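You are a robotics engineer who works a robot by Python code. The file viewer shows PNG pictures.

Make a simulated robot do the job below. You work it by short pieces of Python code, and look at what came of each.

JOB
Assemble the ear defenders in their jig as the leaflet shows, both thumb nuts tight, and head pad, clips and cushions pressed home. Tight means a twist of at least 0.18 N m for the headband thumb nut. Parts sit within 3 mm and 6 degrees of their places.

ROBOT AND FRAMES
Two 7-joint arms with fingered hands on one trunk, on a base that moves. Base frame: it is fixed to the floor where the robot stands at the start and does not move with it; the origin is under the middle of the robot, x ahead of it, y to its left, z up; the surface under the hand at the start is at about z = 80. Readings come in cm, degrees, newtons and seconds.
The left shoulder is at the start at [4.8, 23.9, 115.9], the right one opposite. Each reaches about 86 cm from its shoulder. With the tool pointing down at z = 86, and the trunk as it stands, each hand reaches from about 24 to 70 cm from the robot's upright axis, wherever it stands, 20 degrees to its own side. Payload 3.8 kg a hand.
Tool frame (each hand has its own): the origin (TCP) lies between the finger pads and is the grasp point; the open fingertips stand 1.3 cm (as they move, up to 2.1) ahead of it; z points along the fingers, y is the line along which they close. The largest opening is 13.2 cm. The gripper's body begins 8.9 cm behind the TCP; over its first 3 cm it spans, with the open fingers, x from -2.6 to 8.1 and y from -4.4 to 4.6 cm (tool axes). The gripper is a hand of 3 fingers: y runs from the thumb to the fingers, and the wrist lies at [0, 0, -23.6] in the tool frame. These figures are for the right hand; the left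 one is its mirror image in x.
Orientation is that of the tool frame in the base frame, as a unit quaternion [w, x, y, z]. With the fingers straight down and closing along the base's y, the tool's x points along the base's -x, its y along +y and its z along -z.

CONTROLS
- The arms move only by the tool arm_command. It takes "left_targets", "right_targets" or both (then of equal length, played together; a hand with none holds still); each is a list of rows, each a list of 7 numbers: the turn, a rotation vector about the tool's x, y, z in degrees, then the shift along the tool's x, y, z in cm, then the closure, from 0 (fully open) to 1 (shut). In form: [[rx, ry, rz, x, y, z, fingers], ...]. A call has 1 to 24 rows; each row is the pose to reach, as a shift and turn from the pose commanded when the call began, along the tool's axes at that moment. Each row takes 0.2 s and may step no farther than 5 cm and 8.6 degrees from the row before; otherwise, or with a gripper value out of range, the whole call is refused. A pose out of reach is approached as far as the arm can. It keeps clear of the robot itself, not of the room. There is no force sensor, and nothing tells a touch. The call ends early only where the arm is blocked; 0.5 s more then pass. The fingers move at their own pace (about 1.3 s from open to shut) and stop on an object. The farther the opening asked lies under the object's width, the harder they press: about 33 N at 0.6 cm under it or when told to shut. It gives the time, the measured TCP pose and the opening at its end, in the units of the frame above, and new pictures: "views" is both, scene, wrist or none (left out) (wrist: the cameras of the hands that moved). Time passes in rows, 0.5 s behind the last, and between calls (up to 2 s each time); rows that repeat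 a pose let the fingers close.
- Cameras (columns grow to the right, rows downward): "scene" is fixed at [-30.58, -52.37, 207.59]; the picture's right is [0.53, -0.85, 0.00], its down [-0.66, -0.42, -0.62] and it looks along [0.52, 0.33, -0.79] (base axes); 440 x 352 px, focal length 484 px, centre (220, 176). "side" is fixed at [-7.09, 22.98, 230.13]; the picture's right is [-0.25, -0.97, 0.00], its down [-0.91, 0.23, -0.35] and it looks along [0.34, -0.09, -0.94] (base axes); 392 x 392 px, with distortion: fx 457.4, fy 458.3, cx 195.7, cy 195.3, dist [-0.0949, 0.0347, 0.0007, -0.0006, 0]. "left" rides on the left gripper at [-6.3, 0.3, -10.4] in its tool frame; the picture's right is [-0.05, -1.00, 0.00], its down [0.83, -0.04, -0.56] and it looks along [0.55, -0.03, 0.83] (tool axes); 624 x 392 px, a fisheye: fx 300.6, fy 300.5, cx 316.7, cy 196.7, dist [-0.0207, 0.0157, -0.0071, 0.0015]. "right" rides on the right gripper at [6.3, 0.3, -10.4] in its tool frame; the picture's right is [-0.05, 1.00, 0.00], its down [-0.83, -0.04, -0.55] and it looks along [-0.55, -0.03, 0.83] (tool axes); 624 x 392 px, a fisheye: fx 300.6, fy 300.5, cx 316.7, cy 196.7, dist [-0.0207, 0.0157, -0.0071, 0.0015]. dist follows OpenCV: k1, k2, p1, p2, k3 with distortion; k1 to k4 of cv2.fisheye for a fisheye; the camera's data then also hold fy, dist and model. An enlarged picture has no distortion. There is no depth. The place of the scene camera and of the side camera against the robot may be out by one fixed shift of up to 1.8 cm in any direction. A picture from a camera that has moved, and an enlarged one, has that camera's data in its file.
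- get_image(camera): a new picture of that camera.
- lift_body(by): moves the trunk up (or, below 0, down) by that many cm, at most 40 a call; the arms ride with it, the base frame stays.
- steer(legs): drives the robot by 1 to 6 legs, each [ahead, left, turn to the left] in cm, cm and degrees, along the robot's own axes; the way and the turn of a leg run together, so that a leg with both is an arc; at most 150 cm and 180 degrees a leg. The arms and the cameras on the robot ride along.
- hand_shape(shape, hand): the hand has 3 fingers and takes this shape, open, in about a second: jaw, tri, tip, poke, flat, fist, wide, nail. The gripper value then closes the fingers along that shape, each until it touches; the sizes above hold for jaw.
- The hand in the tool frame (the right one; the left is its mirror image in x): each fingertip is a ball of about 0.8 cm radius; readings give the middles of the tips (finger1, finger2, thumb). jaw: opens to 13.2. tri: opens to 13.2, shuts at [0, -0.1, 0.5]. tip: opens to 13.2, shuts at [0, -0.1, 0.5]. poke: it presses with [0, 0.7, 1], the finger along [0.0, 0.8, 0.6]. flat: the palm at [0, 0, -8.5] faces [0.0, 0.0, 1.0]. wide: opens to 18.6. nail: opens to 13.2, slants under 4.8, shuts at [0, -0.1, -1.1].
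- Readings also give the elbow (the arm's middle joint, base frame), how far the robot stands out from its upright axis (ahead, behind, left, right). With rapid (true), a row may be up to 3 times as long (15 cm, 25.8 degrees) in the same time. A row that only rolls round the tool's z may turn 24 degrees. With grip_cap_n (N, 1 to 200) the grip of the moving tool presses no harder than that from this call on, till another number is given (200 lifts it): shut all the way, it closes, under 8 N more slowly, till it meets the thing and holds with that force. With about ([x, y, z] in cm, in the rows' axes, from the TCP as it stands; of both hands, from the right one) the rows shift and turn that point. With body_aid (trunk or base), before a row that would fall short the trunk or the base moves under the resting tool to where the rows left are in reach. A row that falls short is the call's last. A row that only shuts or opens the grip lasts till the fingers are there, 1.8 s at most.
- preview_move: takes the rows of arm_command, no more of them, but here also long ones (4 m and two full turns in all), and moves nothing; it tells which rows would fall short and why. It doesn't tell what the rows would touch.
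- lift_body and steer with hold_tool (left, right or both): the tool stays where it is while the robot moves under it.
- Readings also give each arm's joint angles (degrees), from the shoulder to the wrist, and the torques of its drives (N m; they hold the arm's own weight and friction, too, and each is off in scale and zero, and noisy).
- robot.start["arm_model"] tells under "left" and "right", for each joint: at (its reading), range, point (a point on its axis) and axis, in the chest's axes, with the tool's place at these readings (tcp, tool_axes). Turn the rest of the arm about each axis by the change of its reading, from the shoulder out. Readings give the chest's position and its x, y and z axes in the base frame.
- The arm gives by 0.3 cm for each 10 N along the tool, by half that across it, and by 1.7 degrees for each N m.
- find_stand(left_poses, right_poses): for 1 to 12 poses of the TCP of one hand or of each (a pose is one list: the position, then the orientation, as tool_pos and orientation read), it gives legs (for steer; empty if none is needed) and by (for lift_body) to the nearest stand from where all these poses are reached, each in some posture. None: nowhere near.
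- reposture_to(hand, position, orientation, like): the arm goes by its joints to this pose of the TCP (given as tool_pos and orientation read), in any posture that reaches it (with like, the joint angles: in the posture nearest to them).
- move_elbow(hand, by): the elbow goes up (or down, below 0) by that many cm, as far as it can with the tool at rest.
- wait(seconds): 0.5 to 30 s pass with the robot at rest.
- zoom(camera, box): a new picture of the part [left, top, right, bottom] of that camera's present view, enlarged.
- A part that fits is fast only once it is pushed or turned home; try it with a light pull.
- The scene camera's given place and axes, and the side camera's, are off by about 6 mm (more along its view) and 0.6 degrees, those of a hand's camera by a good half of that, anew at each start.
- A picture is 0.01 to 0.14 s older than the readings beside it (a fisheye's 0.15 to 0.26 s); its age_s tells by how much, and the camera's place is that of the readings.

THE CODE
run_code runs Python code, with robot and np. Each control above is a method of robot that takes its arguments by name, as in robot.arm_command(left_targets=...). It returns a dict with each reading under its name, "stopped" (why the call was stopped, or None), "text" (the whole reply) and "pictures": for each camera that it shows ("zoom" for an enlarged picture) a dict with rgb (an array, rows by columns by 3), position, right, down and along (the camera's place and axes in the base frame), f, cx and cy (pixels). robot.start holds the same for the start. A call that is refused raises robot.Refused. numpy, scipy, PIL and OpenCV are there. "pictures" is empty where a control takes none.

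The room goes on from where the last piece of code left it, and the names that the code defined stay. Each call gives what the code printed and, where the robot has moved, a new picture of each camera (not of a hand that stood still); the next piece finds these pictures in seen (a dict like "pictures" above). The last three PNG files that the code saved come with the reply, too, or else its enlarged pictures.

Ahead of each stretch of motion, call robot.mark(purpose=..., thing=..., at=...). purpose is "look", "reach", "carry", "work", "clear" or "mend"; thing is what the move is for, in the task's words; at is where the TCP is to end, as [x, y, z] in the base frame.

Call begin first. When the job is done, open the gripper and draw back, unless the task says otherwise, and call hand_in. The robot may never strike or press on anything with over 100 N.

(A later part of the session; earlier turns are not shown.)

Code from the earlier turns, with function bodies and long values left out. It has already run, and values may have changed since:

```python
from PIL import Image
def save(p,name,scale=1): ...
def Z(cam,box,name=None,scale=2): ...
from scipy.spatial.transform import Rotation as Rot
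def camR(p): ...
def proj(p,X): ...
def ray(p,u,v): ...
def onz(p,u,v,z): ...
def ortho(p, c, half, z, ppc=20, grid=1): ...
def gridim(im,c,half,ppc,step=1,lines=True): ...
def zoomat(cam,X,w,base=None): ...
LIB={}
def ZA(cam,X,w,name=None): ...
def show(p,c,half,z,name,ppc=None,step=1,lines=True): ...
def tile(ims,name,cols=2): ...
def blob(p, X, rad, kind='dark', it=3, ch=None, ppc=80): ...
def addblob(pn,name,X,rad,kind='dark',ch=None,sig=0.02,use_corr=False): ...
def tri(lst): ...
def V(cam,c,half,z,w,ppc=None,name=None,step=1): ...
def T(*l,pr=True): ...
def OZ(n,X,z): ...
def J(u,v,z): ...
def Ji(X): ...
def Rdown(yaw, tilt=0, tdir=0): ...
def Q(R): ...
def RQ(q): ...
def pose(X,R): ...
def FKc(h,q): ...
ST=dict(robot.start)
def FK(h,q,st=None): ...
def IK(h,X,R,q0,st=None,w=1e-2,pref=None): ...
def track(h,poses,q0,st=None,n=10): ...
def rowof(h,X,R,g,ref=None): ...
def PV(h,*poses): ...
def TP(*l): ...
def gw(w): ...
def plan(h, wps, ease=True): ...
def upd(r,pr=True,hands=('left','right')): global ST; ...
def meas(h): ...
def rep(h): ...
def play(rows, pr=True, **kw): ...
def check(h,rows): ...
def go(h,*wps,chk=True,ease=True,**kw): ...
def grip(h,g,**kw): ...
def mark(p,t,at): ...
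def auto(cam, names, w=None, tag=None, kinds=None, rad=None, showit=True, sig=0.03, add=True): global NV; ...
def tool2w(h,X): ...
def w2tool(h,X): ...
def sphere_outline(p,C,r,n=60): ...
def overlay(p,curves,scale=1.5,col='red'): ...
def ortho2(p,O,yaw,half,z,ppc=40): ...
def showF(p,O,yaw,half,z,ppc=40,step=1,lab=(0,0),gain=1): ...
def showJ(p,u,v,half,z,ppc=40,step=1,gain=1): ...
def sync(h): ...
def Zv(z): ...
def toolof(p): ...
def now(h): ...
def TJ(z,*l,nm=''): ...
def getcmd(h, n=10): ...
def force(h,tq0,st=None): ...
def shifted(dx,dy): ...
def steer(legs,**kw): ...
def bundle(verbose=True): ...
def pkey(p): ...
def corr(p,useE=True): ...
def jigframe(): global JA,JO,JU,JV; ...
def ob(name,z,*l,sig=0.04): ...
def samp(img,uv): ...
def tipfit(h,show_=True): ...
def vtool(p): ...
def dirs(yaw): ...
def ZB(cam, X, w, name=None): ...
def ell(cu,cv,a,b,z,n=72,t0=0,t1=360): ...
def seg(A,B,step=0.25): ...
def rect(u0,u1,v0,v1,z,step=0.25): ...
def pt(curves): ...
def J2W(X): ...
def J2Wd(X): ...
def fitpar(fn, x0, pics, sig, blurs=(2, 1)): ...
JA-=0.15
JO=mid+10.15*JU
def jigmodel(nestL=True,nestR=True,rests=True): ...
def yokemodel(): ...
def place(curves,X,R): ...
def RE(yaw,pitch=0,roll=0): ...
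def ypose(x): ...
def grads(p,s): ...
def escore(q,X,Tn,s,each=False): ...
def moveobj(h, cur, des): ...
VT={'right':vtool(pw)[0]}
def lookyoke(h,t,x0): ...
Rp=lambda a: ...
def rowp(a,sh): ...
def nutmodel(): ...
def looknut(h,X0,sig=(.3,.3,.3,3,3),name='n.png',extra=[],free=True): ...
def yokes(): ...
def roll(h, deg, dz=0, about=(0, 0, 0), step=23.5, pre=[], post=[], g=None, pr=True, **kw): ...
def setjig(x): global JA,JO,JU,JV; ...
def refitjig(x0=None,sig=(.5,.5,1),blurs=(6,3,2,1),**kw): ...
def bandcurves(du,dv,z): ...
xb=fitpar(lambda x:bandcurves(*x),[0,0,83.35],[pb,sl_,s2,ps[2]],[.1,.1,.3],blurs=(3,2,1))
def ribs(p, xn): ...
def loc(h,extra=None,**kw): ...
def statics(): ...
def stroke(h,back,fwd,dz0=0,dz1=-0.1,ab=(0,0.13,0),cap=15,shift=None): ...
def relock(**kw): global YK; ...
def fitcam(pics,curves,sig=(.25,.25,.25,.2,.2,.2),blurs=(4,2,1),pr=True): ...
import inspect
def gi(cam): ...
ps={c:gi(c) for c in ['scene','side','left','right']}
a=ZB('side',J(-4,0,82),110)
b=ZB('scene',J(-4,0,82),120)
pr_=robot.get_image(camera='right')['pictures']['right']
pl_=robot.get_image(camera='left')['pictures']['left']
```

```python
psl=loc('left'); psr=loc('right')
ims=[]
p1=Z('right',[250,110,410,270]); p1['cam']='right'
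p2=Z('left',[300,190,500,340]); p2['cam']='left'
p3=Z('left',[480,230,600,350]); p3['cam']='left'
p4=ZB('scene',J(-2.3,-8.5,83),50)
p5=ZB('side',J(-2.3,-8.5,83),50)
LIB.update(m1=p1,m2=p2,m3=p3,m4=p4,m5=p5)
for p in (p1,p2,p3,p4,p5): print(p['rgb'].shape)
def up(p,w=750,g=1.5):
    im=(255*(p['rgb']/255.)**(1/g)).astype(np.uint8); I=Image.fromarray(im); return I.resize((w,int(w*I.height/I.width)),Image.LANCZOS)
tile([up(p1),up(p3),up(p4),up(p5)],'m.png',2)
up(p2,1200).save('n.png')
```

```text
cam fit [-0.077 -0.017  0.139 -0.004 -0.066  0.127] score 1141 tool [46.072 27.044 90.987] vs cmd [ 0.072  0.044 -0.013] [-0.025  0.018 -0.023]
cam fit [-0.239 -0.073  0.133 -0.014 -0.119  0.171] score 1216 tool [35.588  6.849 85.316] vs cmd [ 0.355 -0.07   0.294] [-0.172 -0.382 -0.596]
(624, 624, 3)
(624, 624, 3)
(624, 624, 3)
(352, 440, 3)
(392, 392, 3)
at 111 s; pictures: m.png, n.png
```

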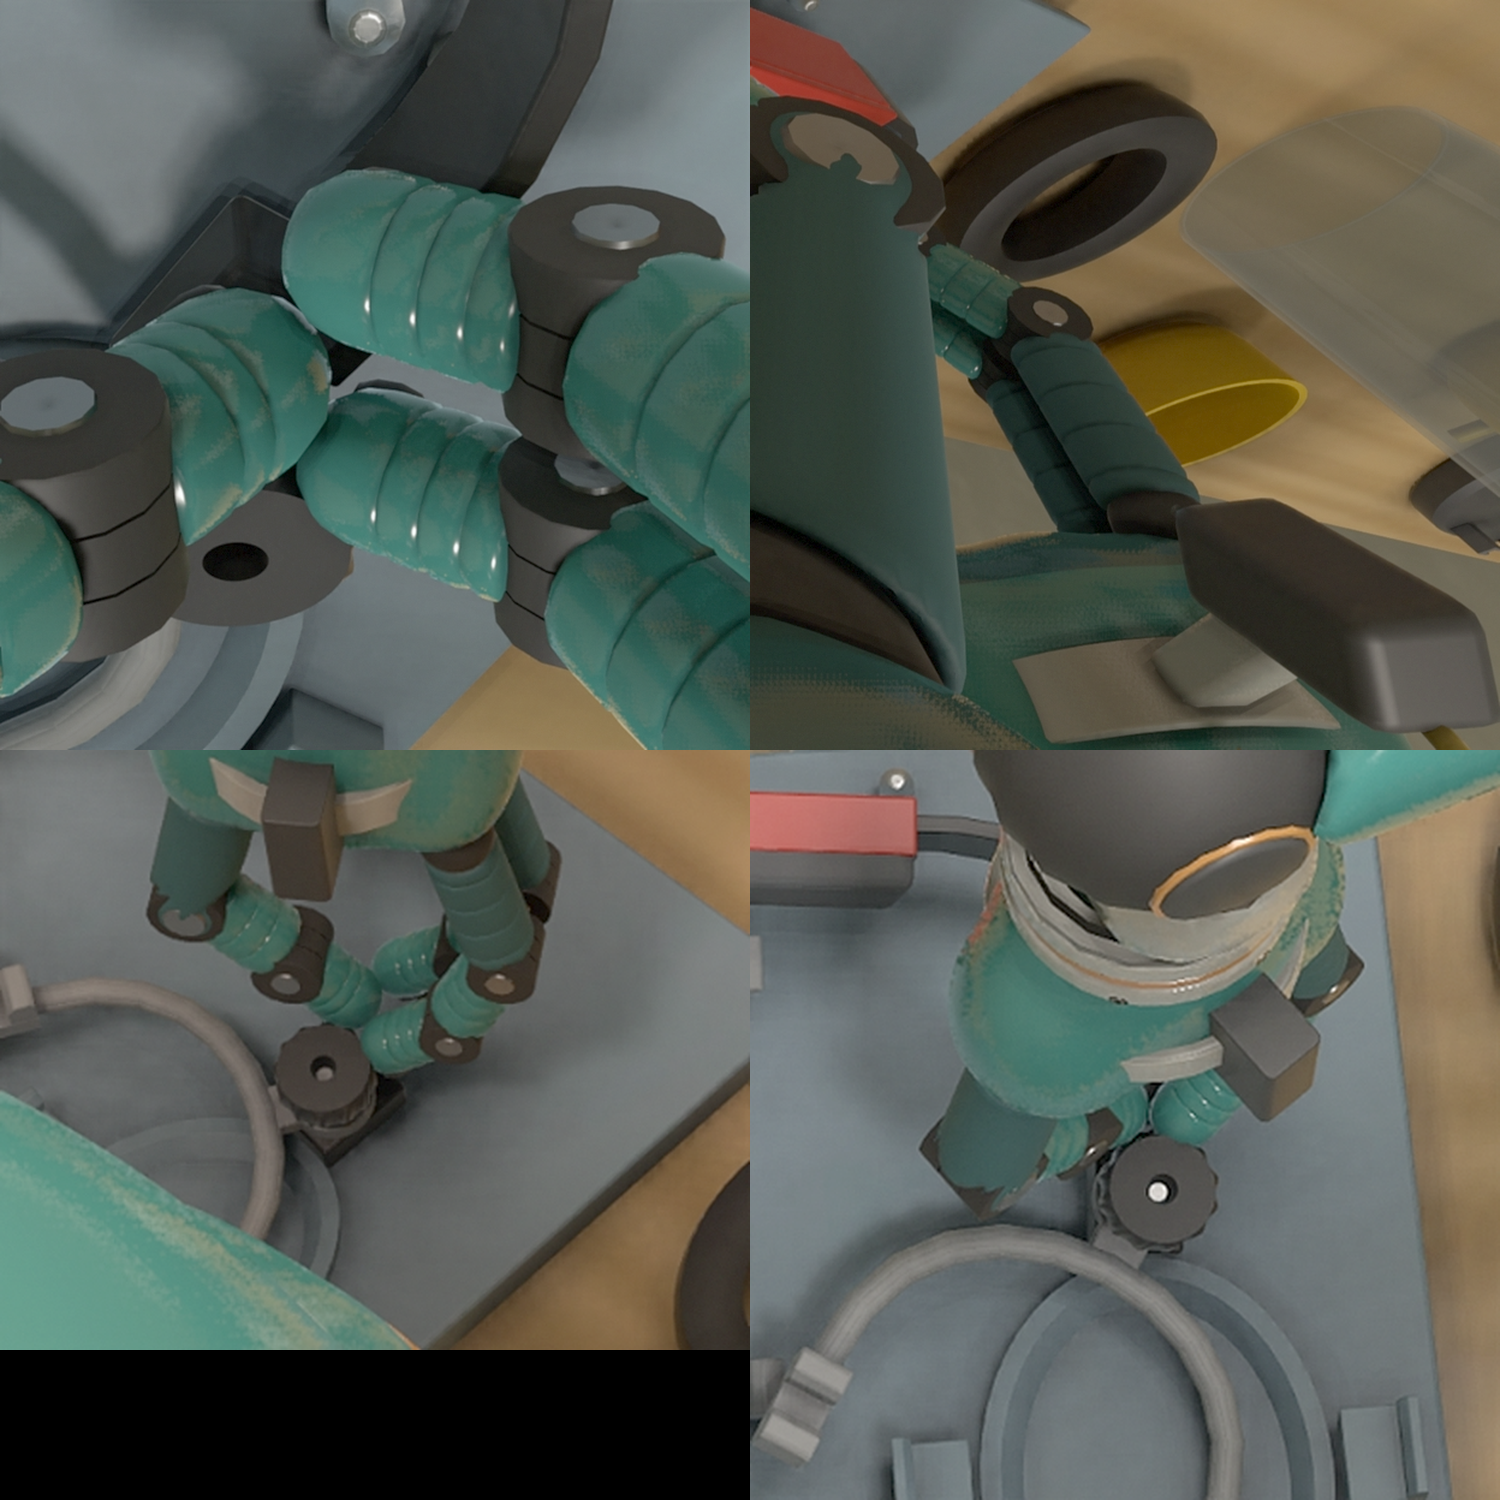

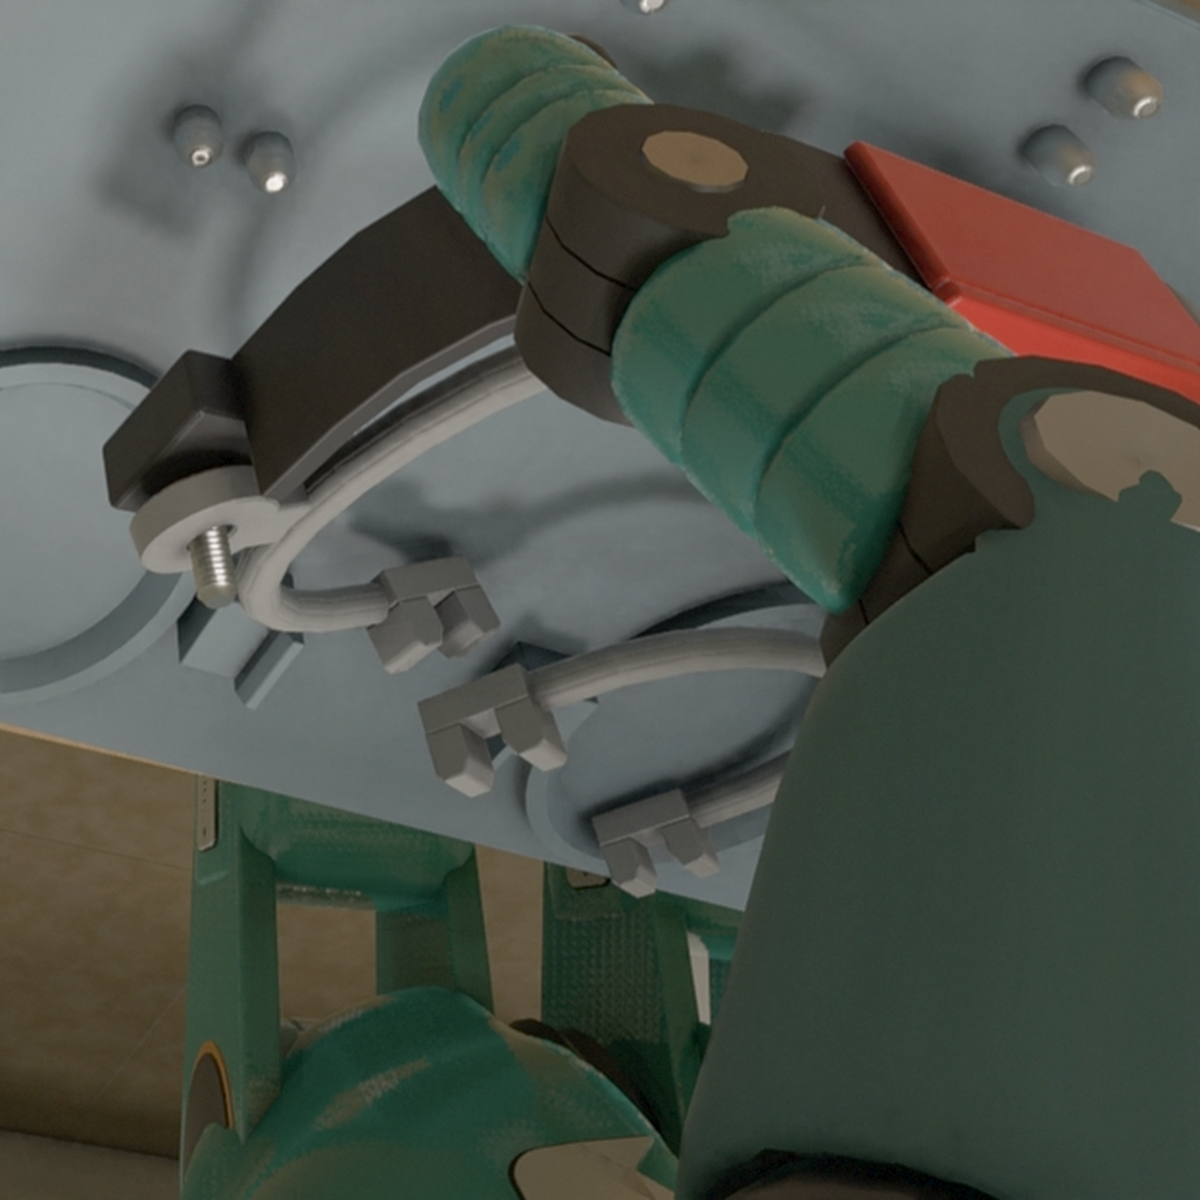

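```python
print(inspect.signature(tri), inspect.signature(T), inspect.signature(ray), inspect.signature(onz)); print(xb, JO, JA)
def TR(obs):
    A=np.zeros((3,3)); bb=np.zeros(3); rs=[]
    for p,(u,v),W in obs:
        q=corr(p); s=p['rgb'].shape[1]/W
        d=np.array(q['along'])+np.array(q['right'])*(u*s-q['cx'])/q['f']+np.array(q['down'])*(v*s-q['cy'])/q['f']; d/=np.linalg.norm(d)
        w=1/np.linalg.norm(q['position']-J(-3,0,83))*q['f']; w=min(w,60)/60
        M=w*(np.eye(3)-np.outer(d,d)); A+=M; bb+=M@q['position']; rs.append((q['position'],d))
    X=np.linalg.solve(A,bb); return X,[round(float(np.linalg.norm(np.cross(X-o,d))),2) for o,d in rs]
SL,e=TR([(p2,(218,594),1200),(b,(347,214),900),(a,(250,412),900)]); print('left stud tip',Ji(SL),e)
NR,e=TR([(p1,(236,561),750),(p4,(323,319),750),(p5,(413,439),750)]); print('nut top',Ji(NR),e)
PC,e=TR([(p2,(955,297),1200),(a,(385,203),900)]); print('pad corner',Ji(PC),e)
print('tcp',Ji(VT['right'])); Xv,Rv=vtool(psr[0])
for t in ST['right_fingertips']: print(Ji(Xv+Rv.apply(t)))
```

```text
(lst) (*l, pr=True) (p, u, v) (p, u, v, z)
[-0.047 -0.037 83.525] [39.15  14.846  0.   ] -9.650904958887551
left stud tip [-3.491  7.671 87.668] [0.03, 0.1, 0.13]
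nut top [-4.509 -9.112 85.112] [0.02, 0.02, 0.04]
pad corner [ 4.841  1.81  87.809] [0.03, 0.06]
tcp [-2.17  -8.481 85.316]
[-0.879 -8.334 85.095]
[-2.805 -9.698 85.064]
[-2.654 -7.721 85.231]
at 111 s; pictures: none, as the robot has not moved
```

```python
def kabsch(A,B):
    ca,cb=A.mean(0),B.mean(0); R,_=Rot.align_vectors(B-cb,A-ca); return R,cb-R.apply(ca)
A=np.array([J(-2.3,8.53,84.33),J(-2.3,-8.53,84.7),J(6.4,3.2,83.85)]); B=np.array([SL,NR,PC])
Rb,tb=kabsch(A,B); print('res',Rb.apply(A)+tb-B); RJ=RE(JA); print('rotvec in jig',np.degrees((RJ.inv()*Rb*RJ).as_rotvec()), (RJ.inv()*Rb*RJ).as_euler('ZYX',degrees=True))
def box(u0,u1,v0,v1,z0,z1):
    c=rect(u0,u1,v0,v1,z0)+rect(u0,u1,v0,v1,z1)
    for u in(u0,u1):
        for v in (v0,v1): c.append(seg((u,v,z0),(u,v,z1),.15))
    return c
def bandfull():
    c=bandcurves(0,0,83.52)+bandcurves(0,0,81.12)
    for s in (1,-1): c+=[J2W(x) for x in box(-3.55,-0.55,s*8.53-1.0,s*8.53+1.0,81.12,82.33)]+[J2W(ell(-2.3,s*8.53,.25,.25,84.33))]
    c+=[J2W(x) for x in rect(5.1,6.4,-3.2,3.2,83.85)]
    return c
cs=[Rb.apply(c)+tb for c in bandfull()]
tile([overlay(corr(p),cs,750/p['rgb'].shape[1]) for p in (p1,p2,p4,p5)],'m.png',2)
for nm,P in dict(blockR_outer_near=(-3.55,-9.53,81.12),blockR_outer_far=(-0.55,-9.53,81.12),blockR_inner_near=(-3.55,-7.53,81.12),blockL=(-2.3,8.53,81.12),pinR=(0,-8.53,81.12),pinL=(0,8.53,81.12),p3=(5.8,4.11,81.12),p4=(5.8,-4.11,81.12)).items(): print(nm,Ji(Rb.apply(J(*P))+tb))
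```

```text
res [[ 0.003  0.034  0.005]
 [ 0.002 -0.023 -0.002]
 [-0.006 -0.012 -0.002]]
rotvec in jig [  9.55  -10.414  -4.066] [ -4.967 -10.014  10.015]
blockR_outer_near [-5.119 -9.444 81.249]
blockR_outer_far [-2.176 -9.7   81.771]
blockR_inner_near [-5.009 -7.477 81.592]
blockL [-2.898  8.214 84.56 ]
pinR [-1.582 -8.763 82.038]
pinL [-0.641  8.018 84.96 ]
p3 [ 4.805  3.176 85.211]
p4 [ 4.352 -4.91  83.803]
at 111 s; pictures: m.png
```

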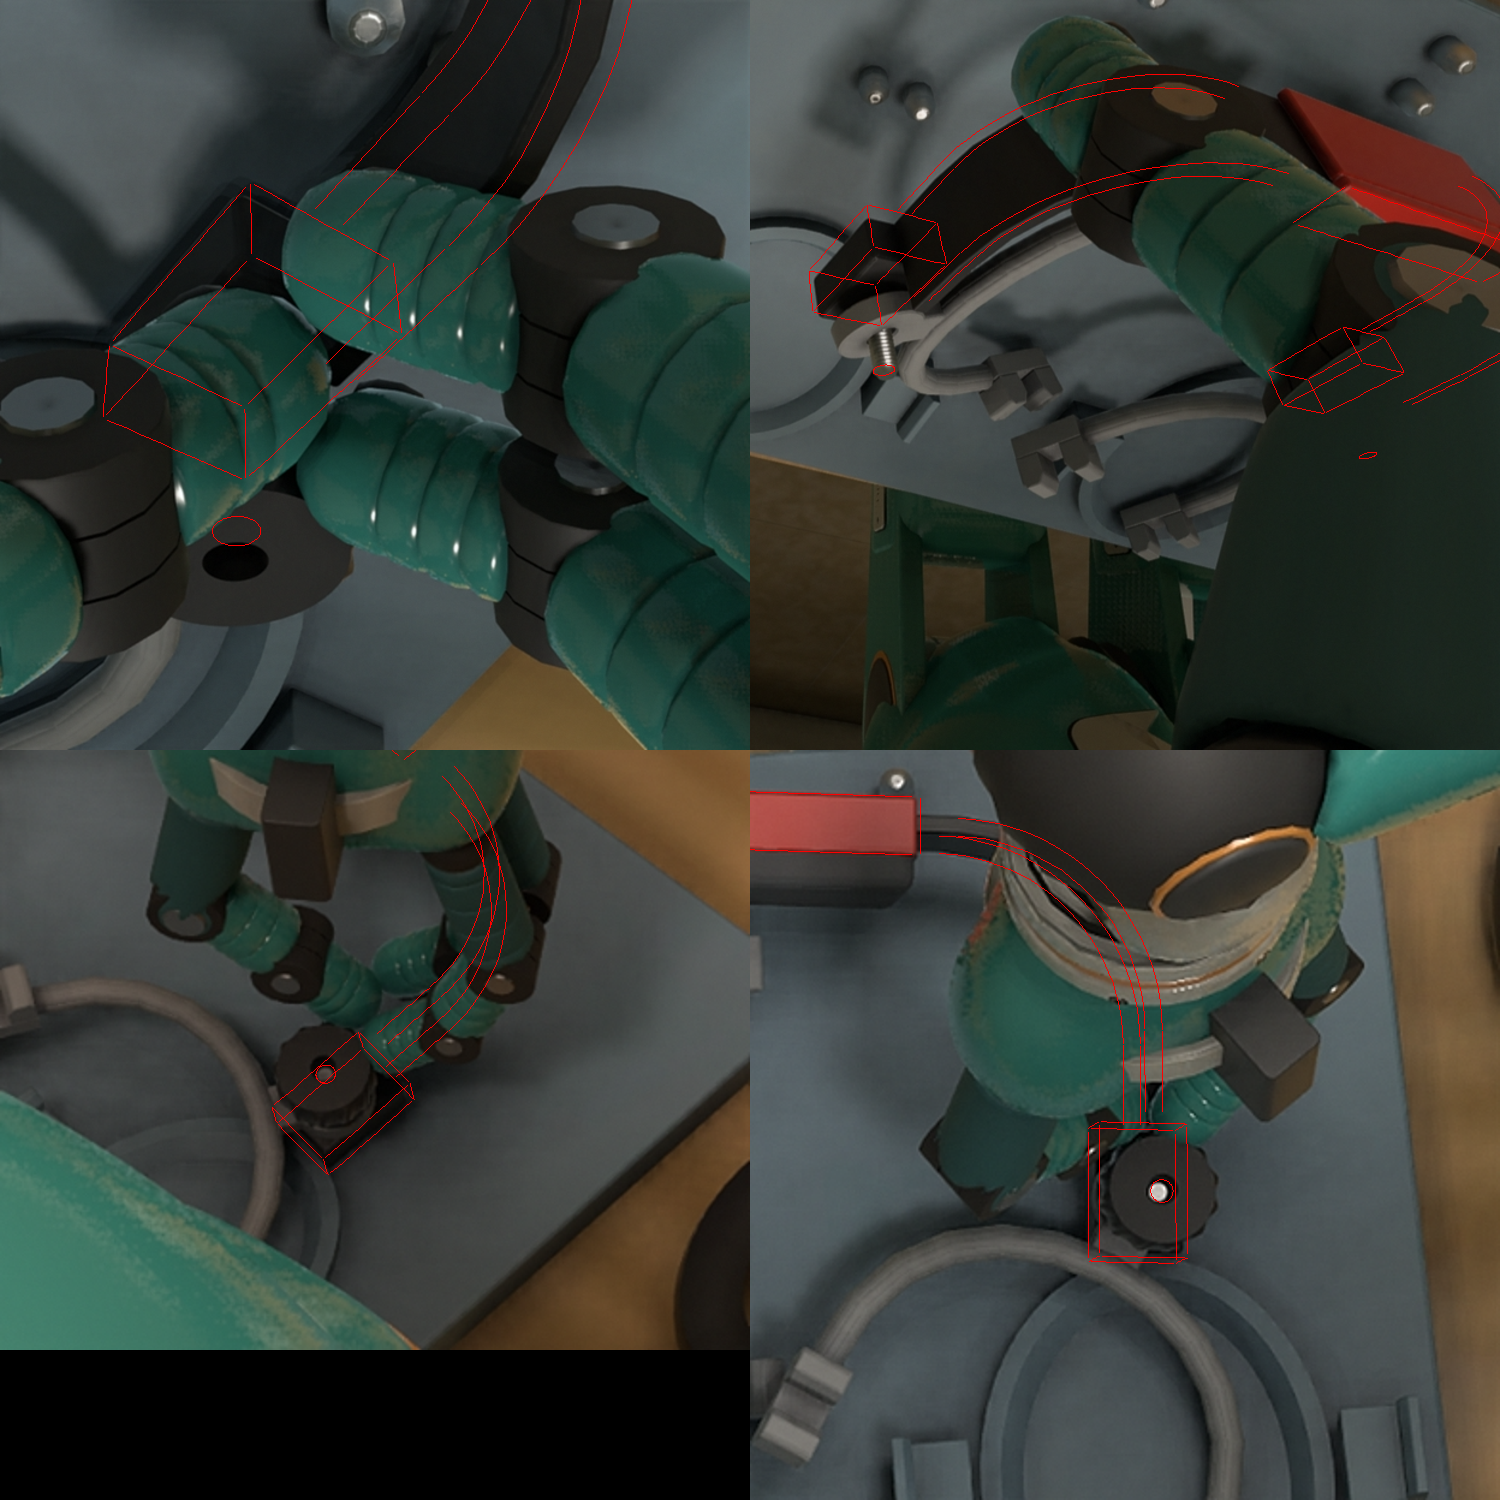

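```python
a2=ZB('side',J(-3,2,85),66); b2=ZB('scene',J(-3,2,85),74)
pr2=Z('right',[10,0,210,230]); pr2['cam']='right'
pr3=Z('right',[110,0,330,110]); pr3['cam']='right'
def yokefull():
    c=[ell(7.75,0,1.1,1.1,0.5,40,-140,140)]
    for s in (1,-1):
        for a_ in (1,-1): c+=box(min(a_*.36,a_*1.08),max(a_*.36,a_*1.08),min(s*4.11,s*5.31),max(s*4.11,s*5.31),1.5,1.5)[:4]
        c+=rect(-1.08,1.08,min(s*4.11,s*5.31),max(s*4.11,s*5.31),0)
    return c
def yk(eye,yaw,p,r): 
    R=RE(yaw,p,r); return eye-R.apply([7.75,0,0]),R
eL=Rb.apply(J(-2.3,8.53,82.5))+tb; eR=Rb.apply(J(-2.3,-8.53,82.4))+tb
def rel(yaw,p,r): return (Rb*RE(JA+yaw,p,r))
def ypos(e,x):
    R=rel(*x[3:]); return e+x[:3]-R.apply([7.75,0,0]),R
xL=np.array([0,0,0,90,-8,0.]); xR=np.array([0,0,0,-22,0,0.])
cs=place(yokefull(),*ypos(eL,xL))+place(yokefull(),*ypos(eR,xR))
tile([overlay(corr(p),cs,750/p['rgb'].shape[1]) for p in (a2,b2,p2,pr2)],'m.png',2)
```

```text
at 111 s; pictures: m.png
```

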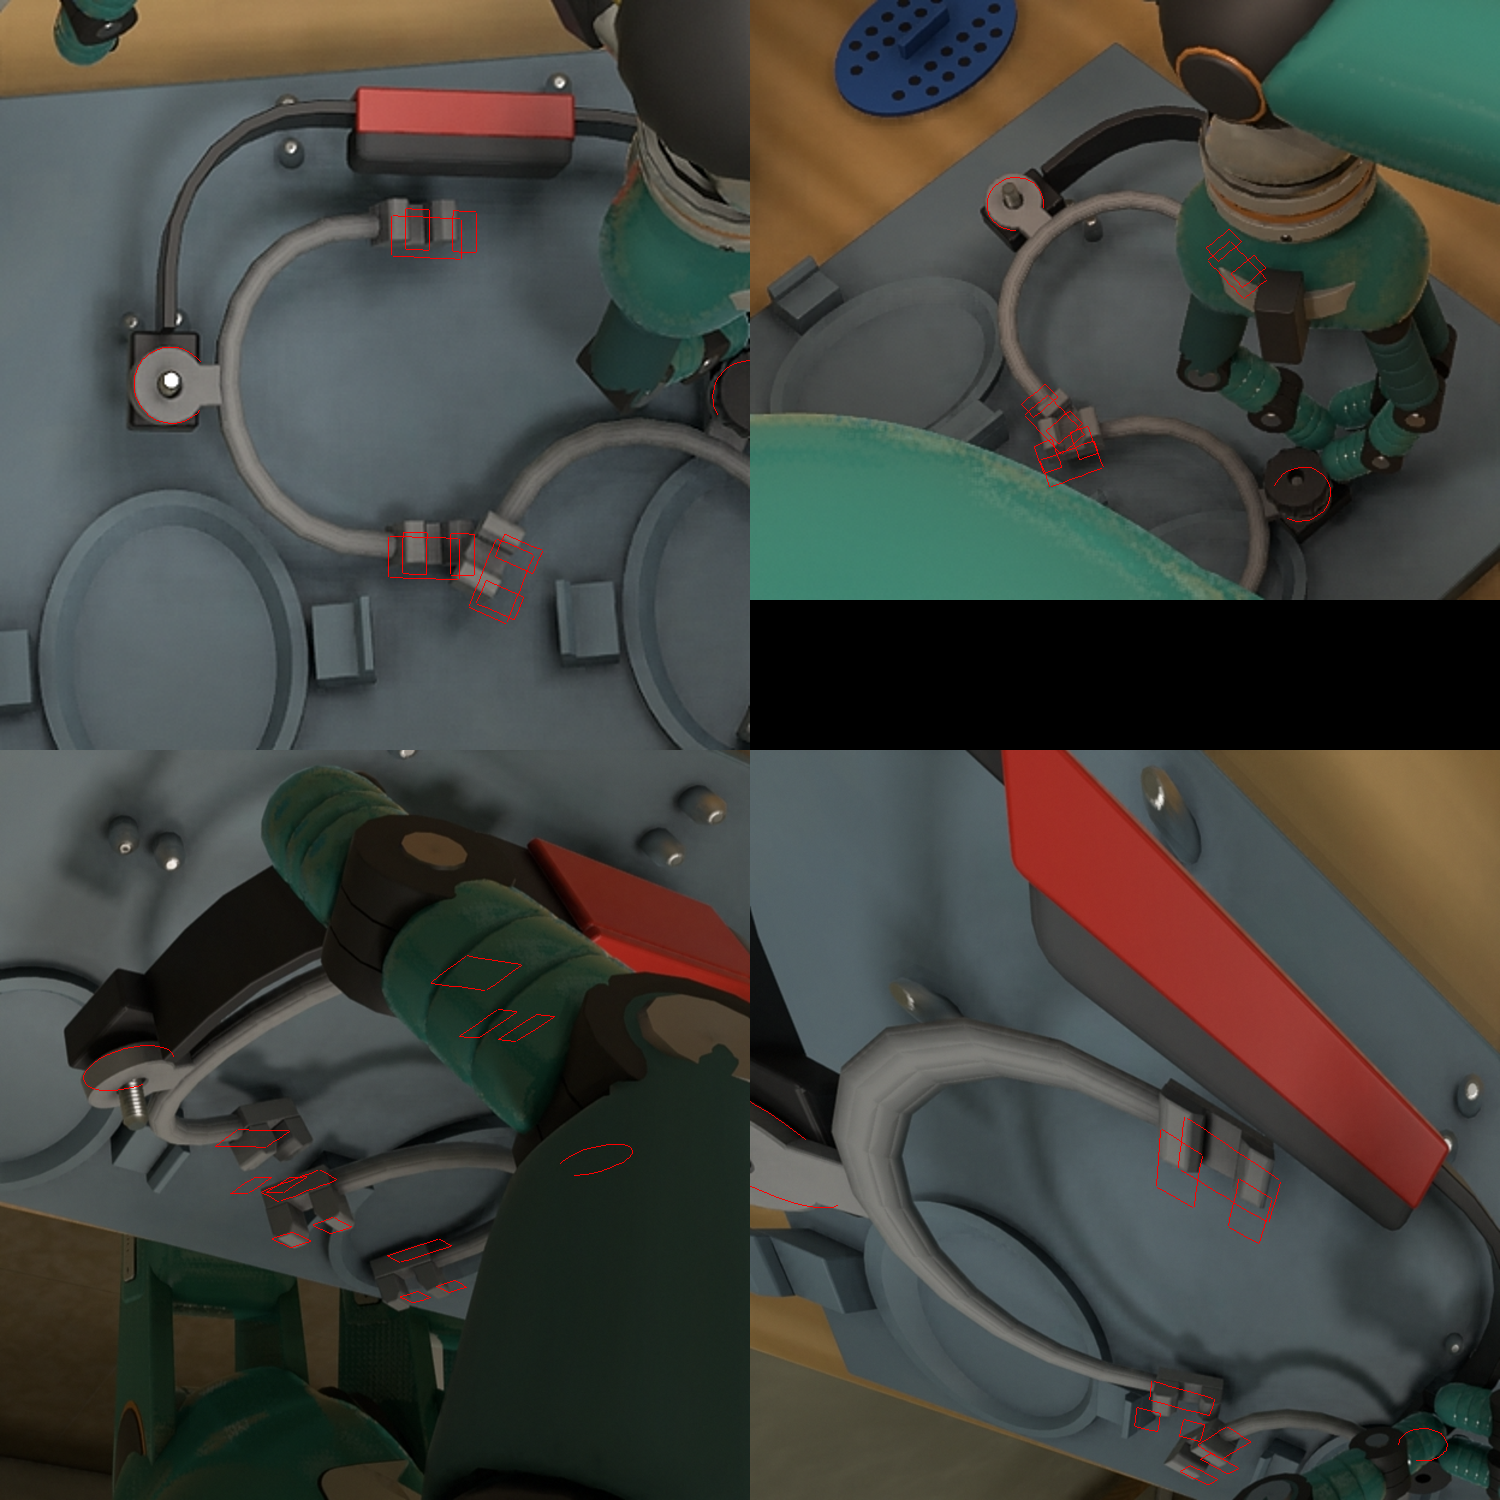

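```python
def yokefull():
    c=[ell(7.75,0,1.1,1.1,0.5,40,-140,140)]
    for s in (1,-1):
        v0,v1=sorted((s*4.11,s*5.31))
        for a_ in (1,-1): u0,u1=sorted((a_*.42,a_*1.08)); c+=rect(u0,u1,v0,v1,1.5,.06)
    return c
def yokearc():
    t=np.radians(np.linspace(-90,90,60)); return [np.c_[1.1+4.7*np.cos(t),4.7*np.sin(t),np.full(60,.3)]]
best={}
for nm,e,inits in (('L',eL,[(91,p,r) for p in(-10,-15,-20) for r in (-4,4)]),('R',eR,[(y,p,0) for y in (-24,-27) for p in (0,2)])):
    res=[]
    for i in inits:
        x=fitpar(lambda x:place(yokefull(),*ypos(e,x)),np.r_[0,0,0.15 if nm=='L' else 0,i],[a2,p2,pr2],[.1,.1,.2,3,5,4],blurs=(4,2,1))
        X,Tn=pt(place(yokefull(),*ypos(e,x))); res.append((sum(escore(corr(q),X,Tn,1) for q in (a2,p2,pr2)),x))
    res.sort(key=lambda r:-r[0]); best[nm]=res[0][1]; print(nm,res[:3])
cs=place(yokefull()+yokearc(),*ypos(eL,best['L']))+place(yokefull()+yokearc(),*ypos(eR,best['R']))
tile([overlay(corr(p),cs,750/p['rgb'].shape[1]) for p in (a2,b2,p2,pr2)],'m.png',2)
for nm,e in(('L',eL),('R',eR)):
    X,R=ypos(e,best[nm]); print(nm,[Ji(X+R.apply([0,s*4.7,0])) for s in (1,-1)])
```

```text
L [(np.float64(1316.3680189073107), array([ -0.112,   0.074,   0.448,  93.358, -16.863,   0.067])), (np.float64(1316.003236403236), array([ -0.113,   0.074,   0.448,  93.367, -16.866,   0.051])), (np.float64(1262.047358643837), array([  0.004,   0.149,  -0.023,  93.44 , -12.668,  -0.069]))]
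R [(np.float64(942.9385793222214), array([ -0.005,   0.082,  -0.161, -27.13 ,   3.211,  -0.026])), (np.float64(941.6030872866385), array([  0.02 ,   0.13 ,  -0.08 , -26.601,   2.736,  -0.065])), (np.float64(940.5868757098149), array([  0.015,   0.132,  -0.067, -26.606,   2.634,  -0.054]))]
L [array([-7.461,  1.212, 82.115]), array([ 1.778,  0.959, 83.832])]
R [array([-8.403, -0.769, 83.633]), array([-13.07 ,  -8.633,  81.459])]
at 111 s; pictures: m.png
```

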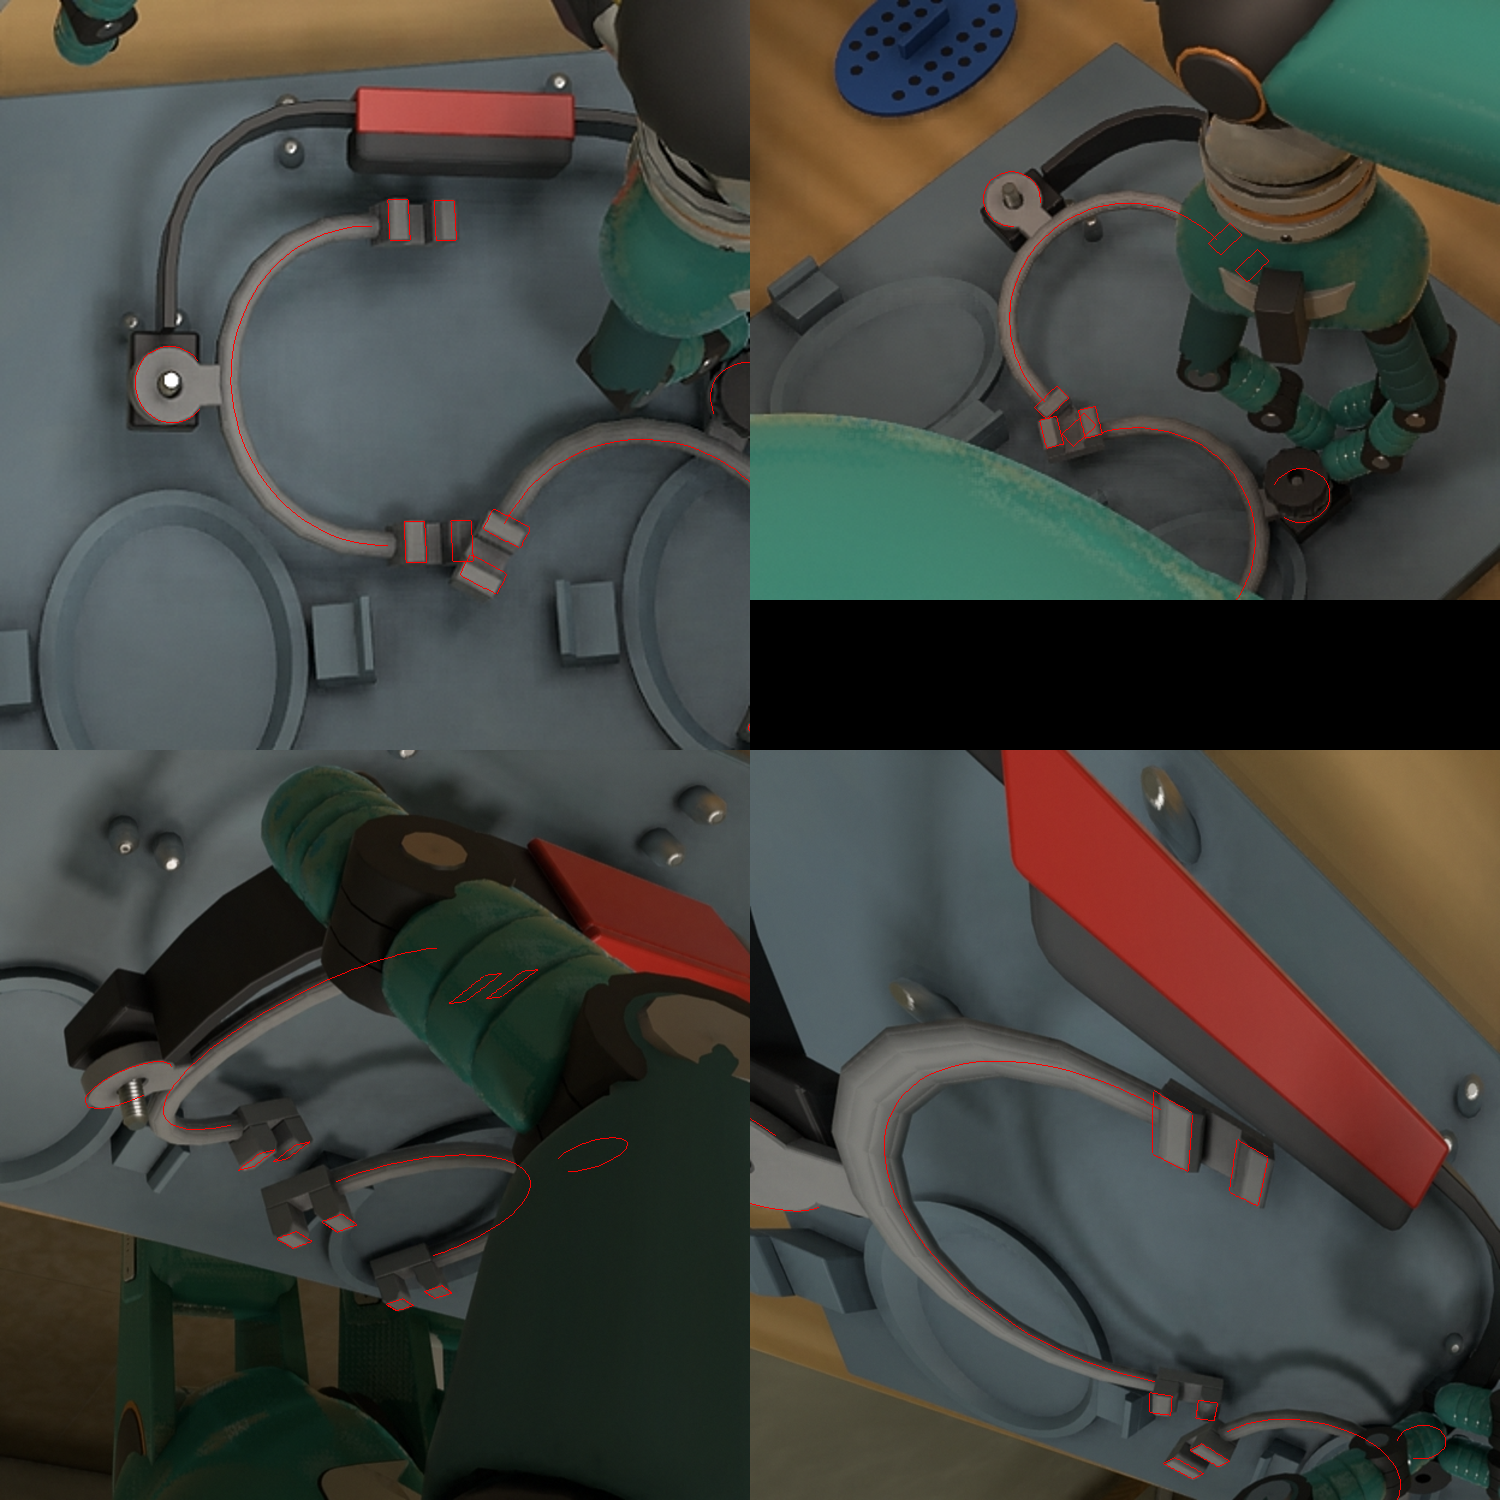

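```python
def BW(P,Rb_=None,tb_=None):
    # seated jig coordinates -> present world
    return (Rb if Rb_ is None else Rb_).apply(J2W(np.atleast_2d(np.array(P,float))))+(tb if tb_ is None else tb_)
def BI(X): return Ji(Rb.inv().apply(np.array(X)-tb))
a3=ZB('side',BW([5,0,83.5])[0],30)
pr4=Z('right',[150,0,330,80]); pr4['cam']='right'
cs=[BW(c) for c in rect(5.1,6.4,-3.2,3.2,83.85)+box(4.2,5.1,-3.2,3.2,81.3,83.6)]
tile([overlay(corr(p),cs,750/p['rgb'].shape[1]) for p in (a3,pr4,pr2,p2)],'m.png',2)
for nm,e in(('L',eL),):
    X,R=ypos(e,best[nm]); print([BI(X+R.apply([uu,-vv,1.5])) for uu in(-1.08,1.08) for vv in (4.11,5.31)])
print(ST['left_joint angles'],ST['left_elbow'],ST['right_elbow'])
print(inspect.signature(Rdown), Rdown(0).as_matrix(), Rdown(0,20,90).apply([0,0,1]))
```

```text
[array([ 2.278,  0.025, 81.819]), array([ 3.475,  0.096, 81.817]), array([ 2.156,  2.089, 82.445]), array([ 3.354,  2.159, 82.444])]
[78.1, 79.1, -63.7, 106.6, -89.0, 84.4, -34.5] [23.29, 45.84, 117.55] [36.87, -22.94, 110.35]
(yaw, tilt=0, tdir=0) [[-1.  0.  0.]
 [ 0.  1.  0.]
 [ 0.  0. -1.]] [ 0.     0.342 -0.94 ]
at 111 s; pictures: m.png
```

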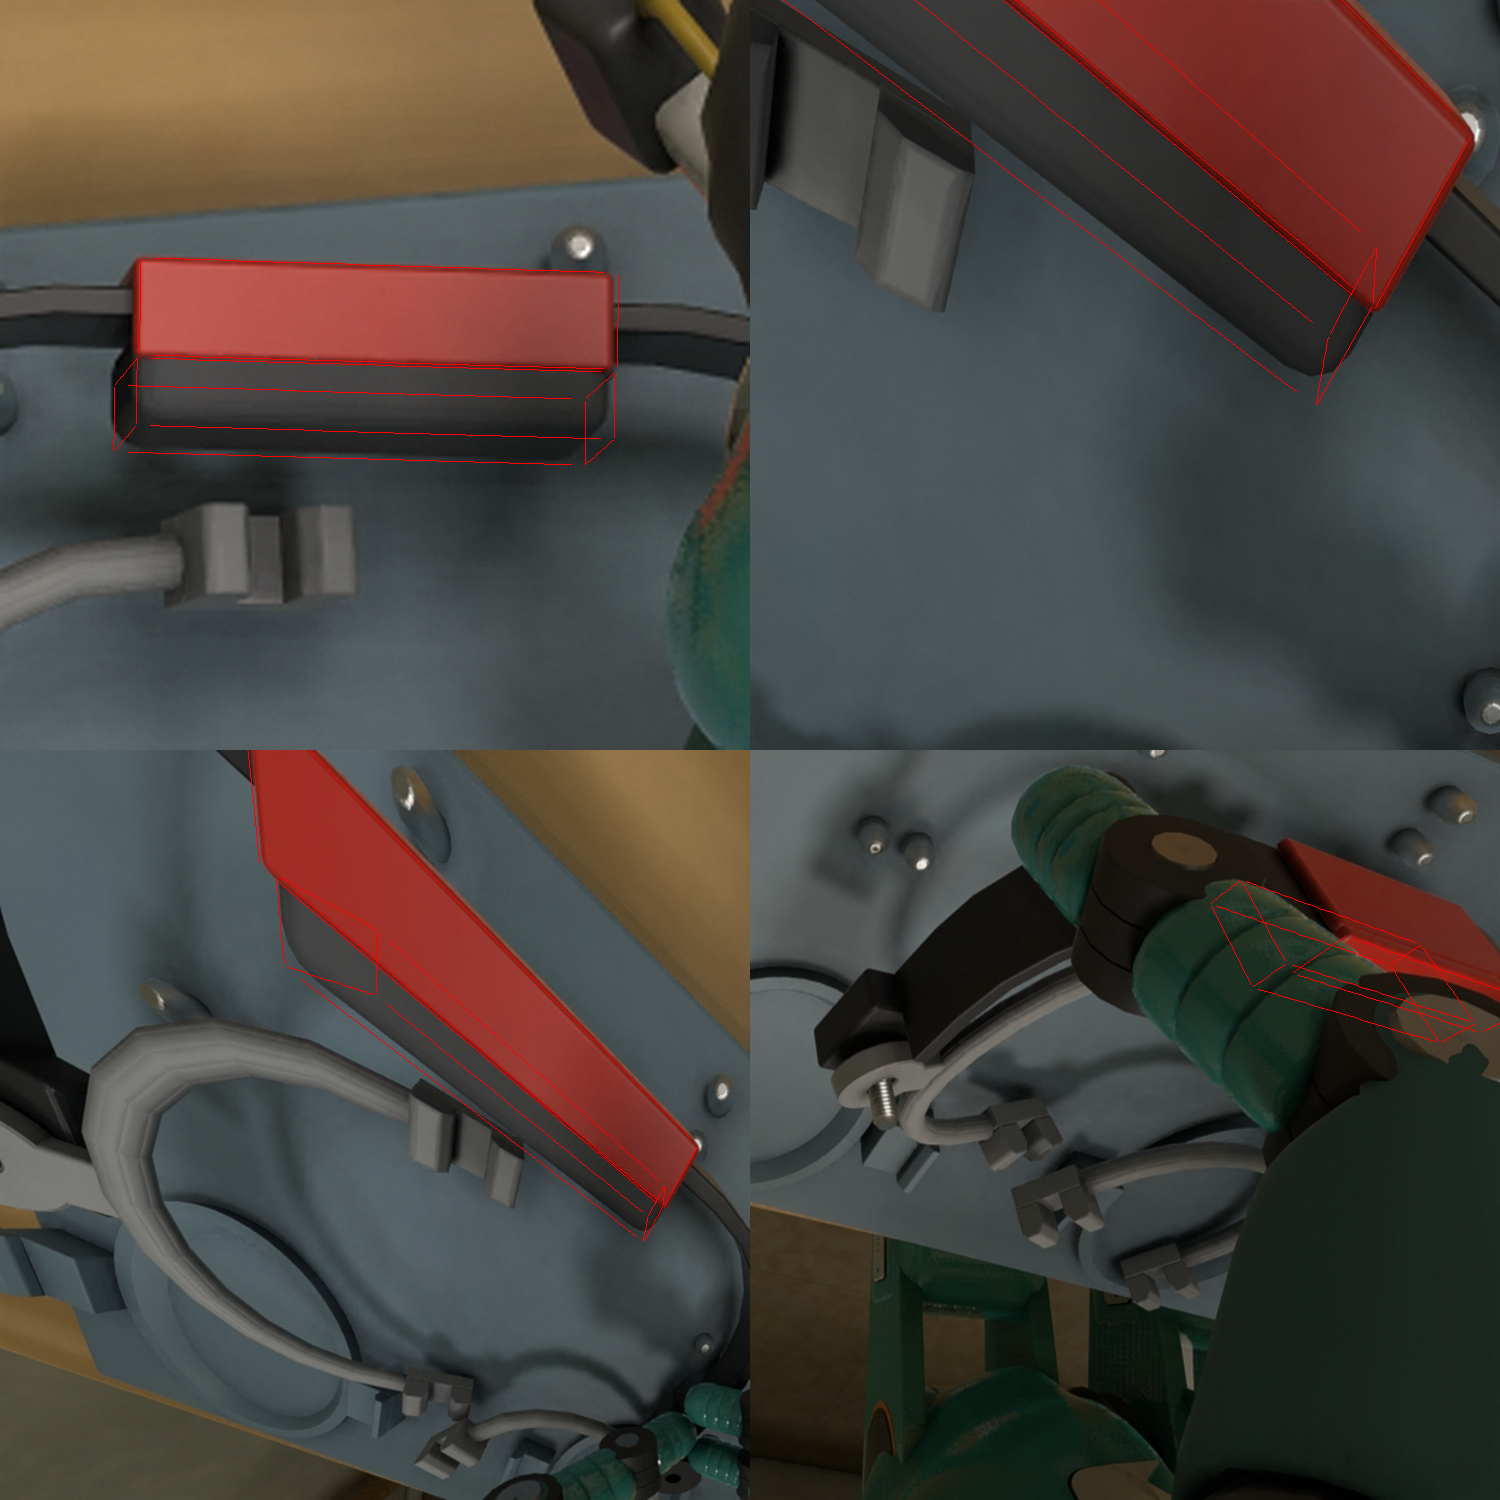

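```python
lean=21
Rg0=Rdown(JA+90,lean,JA-90)   # in the seated frame: thumb outside, camera to the left, wrist leaning left
print(np.round(RJ.inv().apply(Rg0.as_matrix().T),2))
C0=J(5.3,-1.6,82.8); Xg0=C0-Rg0.apply([0,0,0.42])
Xg=Rb.apply(Xg0)+tb; Rg=Rb*Rg0
Xh=Xg-Rg.apply([0,0,4.0]); print(Ji(Xg),Ji(Xh),'wrist',Ji(Xg+Rg.apply([0,0,-23.6])))
rows=plan('left',[(Xh+[0,3,0.8],Rg,gw(3.9),4,2),(Xh,Rg,gw(3.9),2.5)])
check('left',rows); check('left',plan('left',[(Xh,Rg,gw(3.9),4,0),(Xg,Rg,gw(3.9),1.5)]))
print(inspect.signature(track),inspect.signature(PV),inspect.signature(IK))
```

```text
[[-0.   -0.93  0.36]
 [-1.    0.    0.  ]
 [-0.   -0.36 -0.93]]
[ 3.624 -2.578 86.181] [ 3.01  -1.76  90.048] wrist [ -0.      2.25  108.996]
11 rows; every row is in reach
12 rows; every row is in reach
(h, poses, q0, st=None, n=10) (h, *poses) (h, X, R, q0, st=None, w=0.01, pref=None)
at 111 s; pictures: scene, side
```

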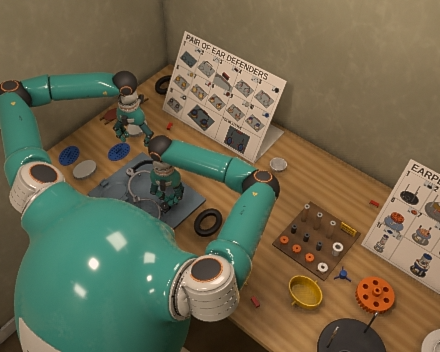

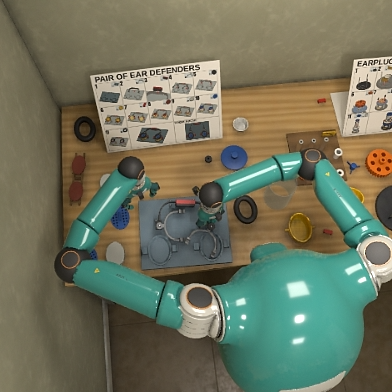

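```python
mark('mend','headband',Xg)
play({'left':rows})
```

```text
t=114.1 left at [42.05 12.53 89.87] d=[ 0.228 -0.076 -0.178] dR=[0.121 0.046 0.018] w=3.93 elbow=[25.33, 43.99, 115.15] v=26.4
   q=[77.0, 72.7, -63.7, 123.7, -95.8, 70.9, 52.8] tq=[10.77, 6.39, 6.77, 0.36, 0.08, -0.29, -0.2]
   tips=[[-1.22, 2.9, 0.54], [1.2, 2.72, 0.43], [-0.04, -2.91, 0.46]]
at 114 s; pictures: scene, right, left, side
```

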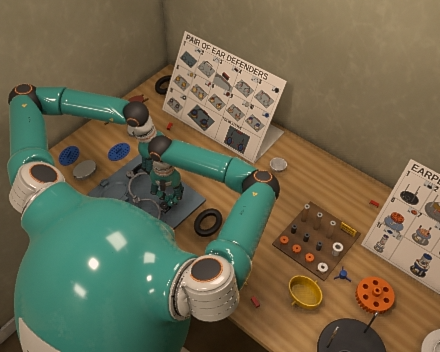

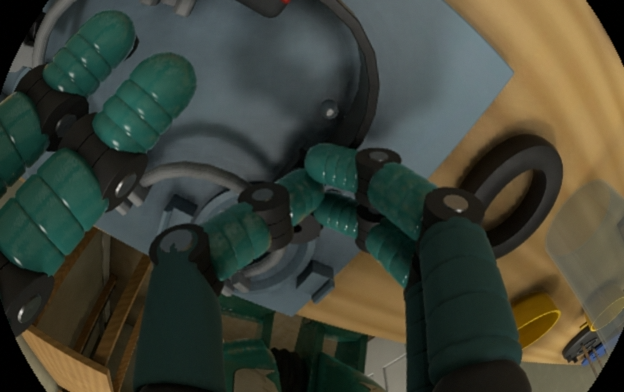

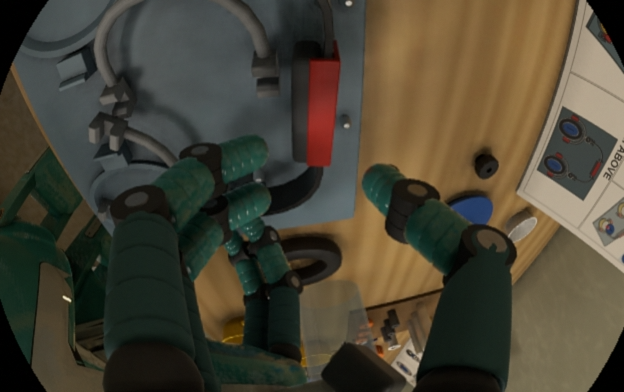

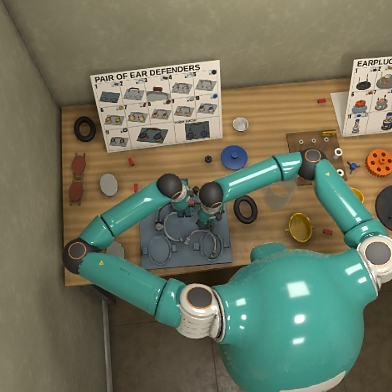

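```python
psl=loc('left')
pz=ZB('left',BW([5.3,-1.6,83.5])[0],230)
def tipcurves(h,X,R,p):
    out=[]
    for t,r in zip(ST[h+'_fingertips'],(.8,.8,.9)):
        c=X+R.apply(t); d=c-corr(p)['position']; d/=np.linalg.norm(d); e1=np.cross(d,[0,0.3,1]); e1/=np.linalg.norm(e1); e2=np.cross(d,e1); t_=np.linspace(0,2*np.pi,40)
        out.append(c+r*(np.outer(np.cos(t_),e1)+np.outer(np.sin(t_),e2)))
    return out
Xv,Rv=vtool(psl[0])
cs=[BW(c) for c in rect(5.1,6.4,-3.2,3.2,83.85)+box(4.2,5.1,-3.2,3.2,81.3,83.6)]+place(yokefull(),*ypos(eL,best['L']))
overlay(corr(pz),cs+tipcurves('left',Xv,Rv,pz),1.6).save('m.png')
for t in ST['left_fingertips']: print(BI(Xv+Rv.apply(t)), BI(Xv+Rv.apply(np.array(t)+[0,0,4])))
```

```text
cam fit [-0.007 -0.046  0.041  0.004 -0.083  0.12 ] score 1339 tool [41.97  12.538 89.904] vs cmd [ 0.149 -0.068 -0.145] [ 0.139 -0.053  0.121]
[ 2.532  0.87  85.825] [ 2.534 -0.553 82.087]
[ 2.715 -1.353 86.789] [ 2.718 -2.775 83.05 ]
[ 8.344 -0.195 86.319] [ 8.346 -1.618 82.581]
at 114 s; pictures: m.png
```

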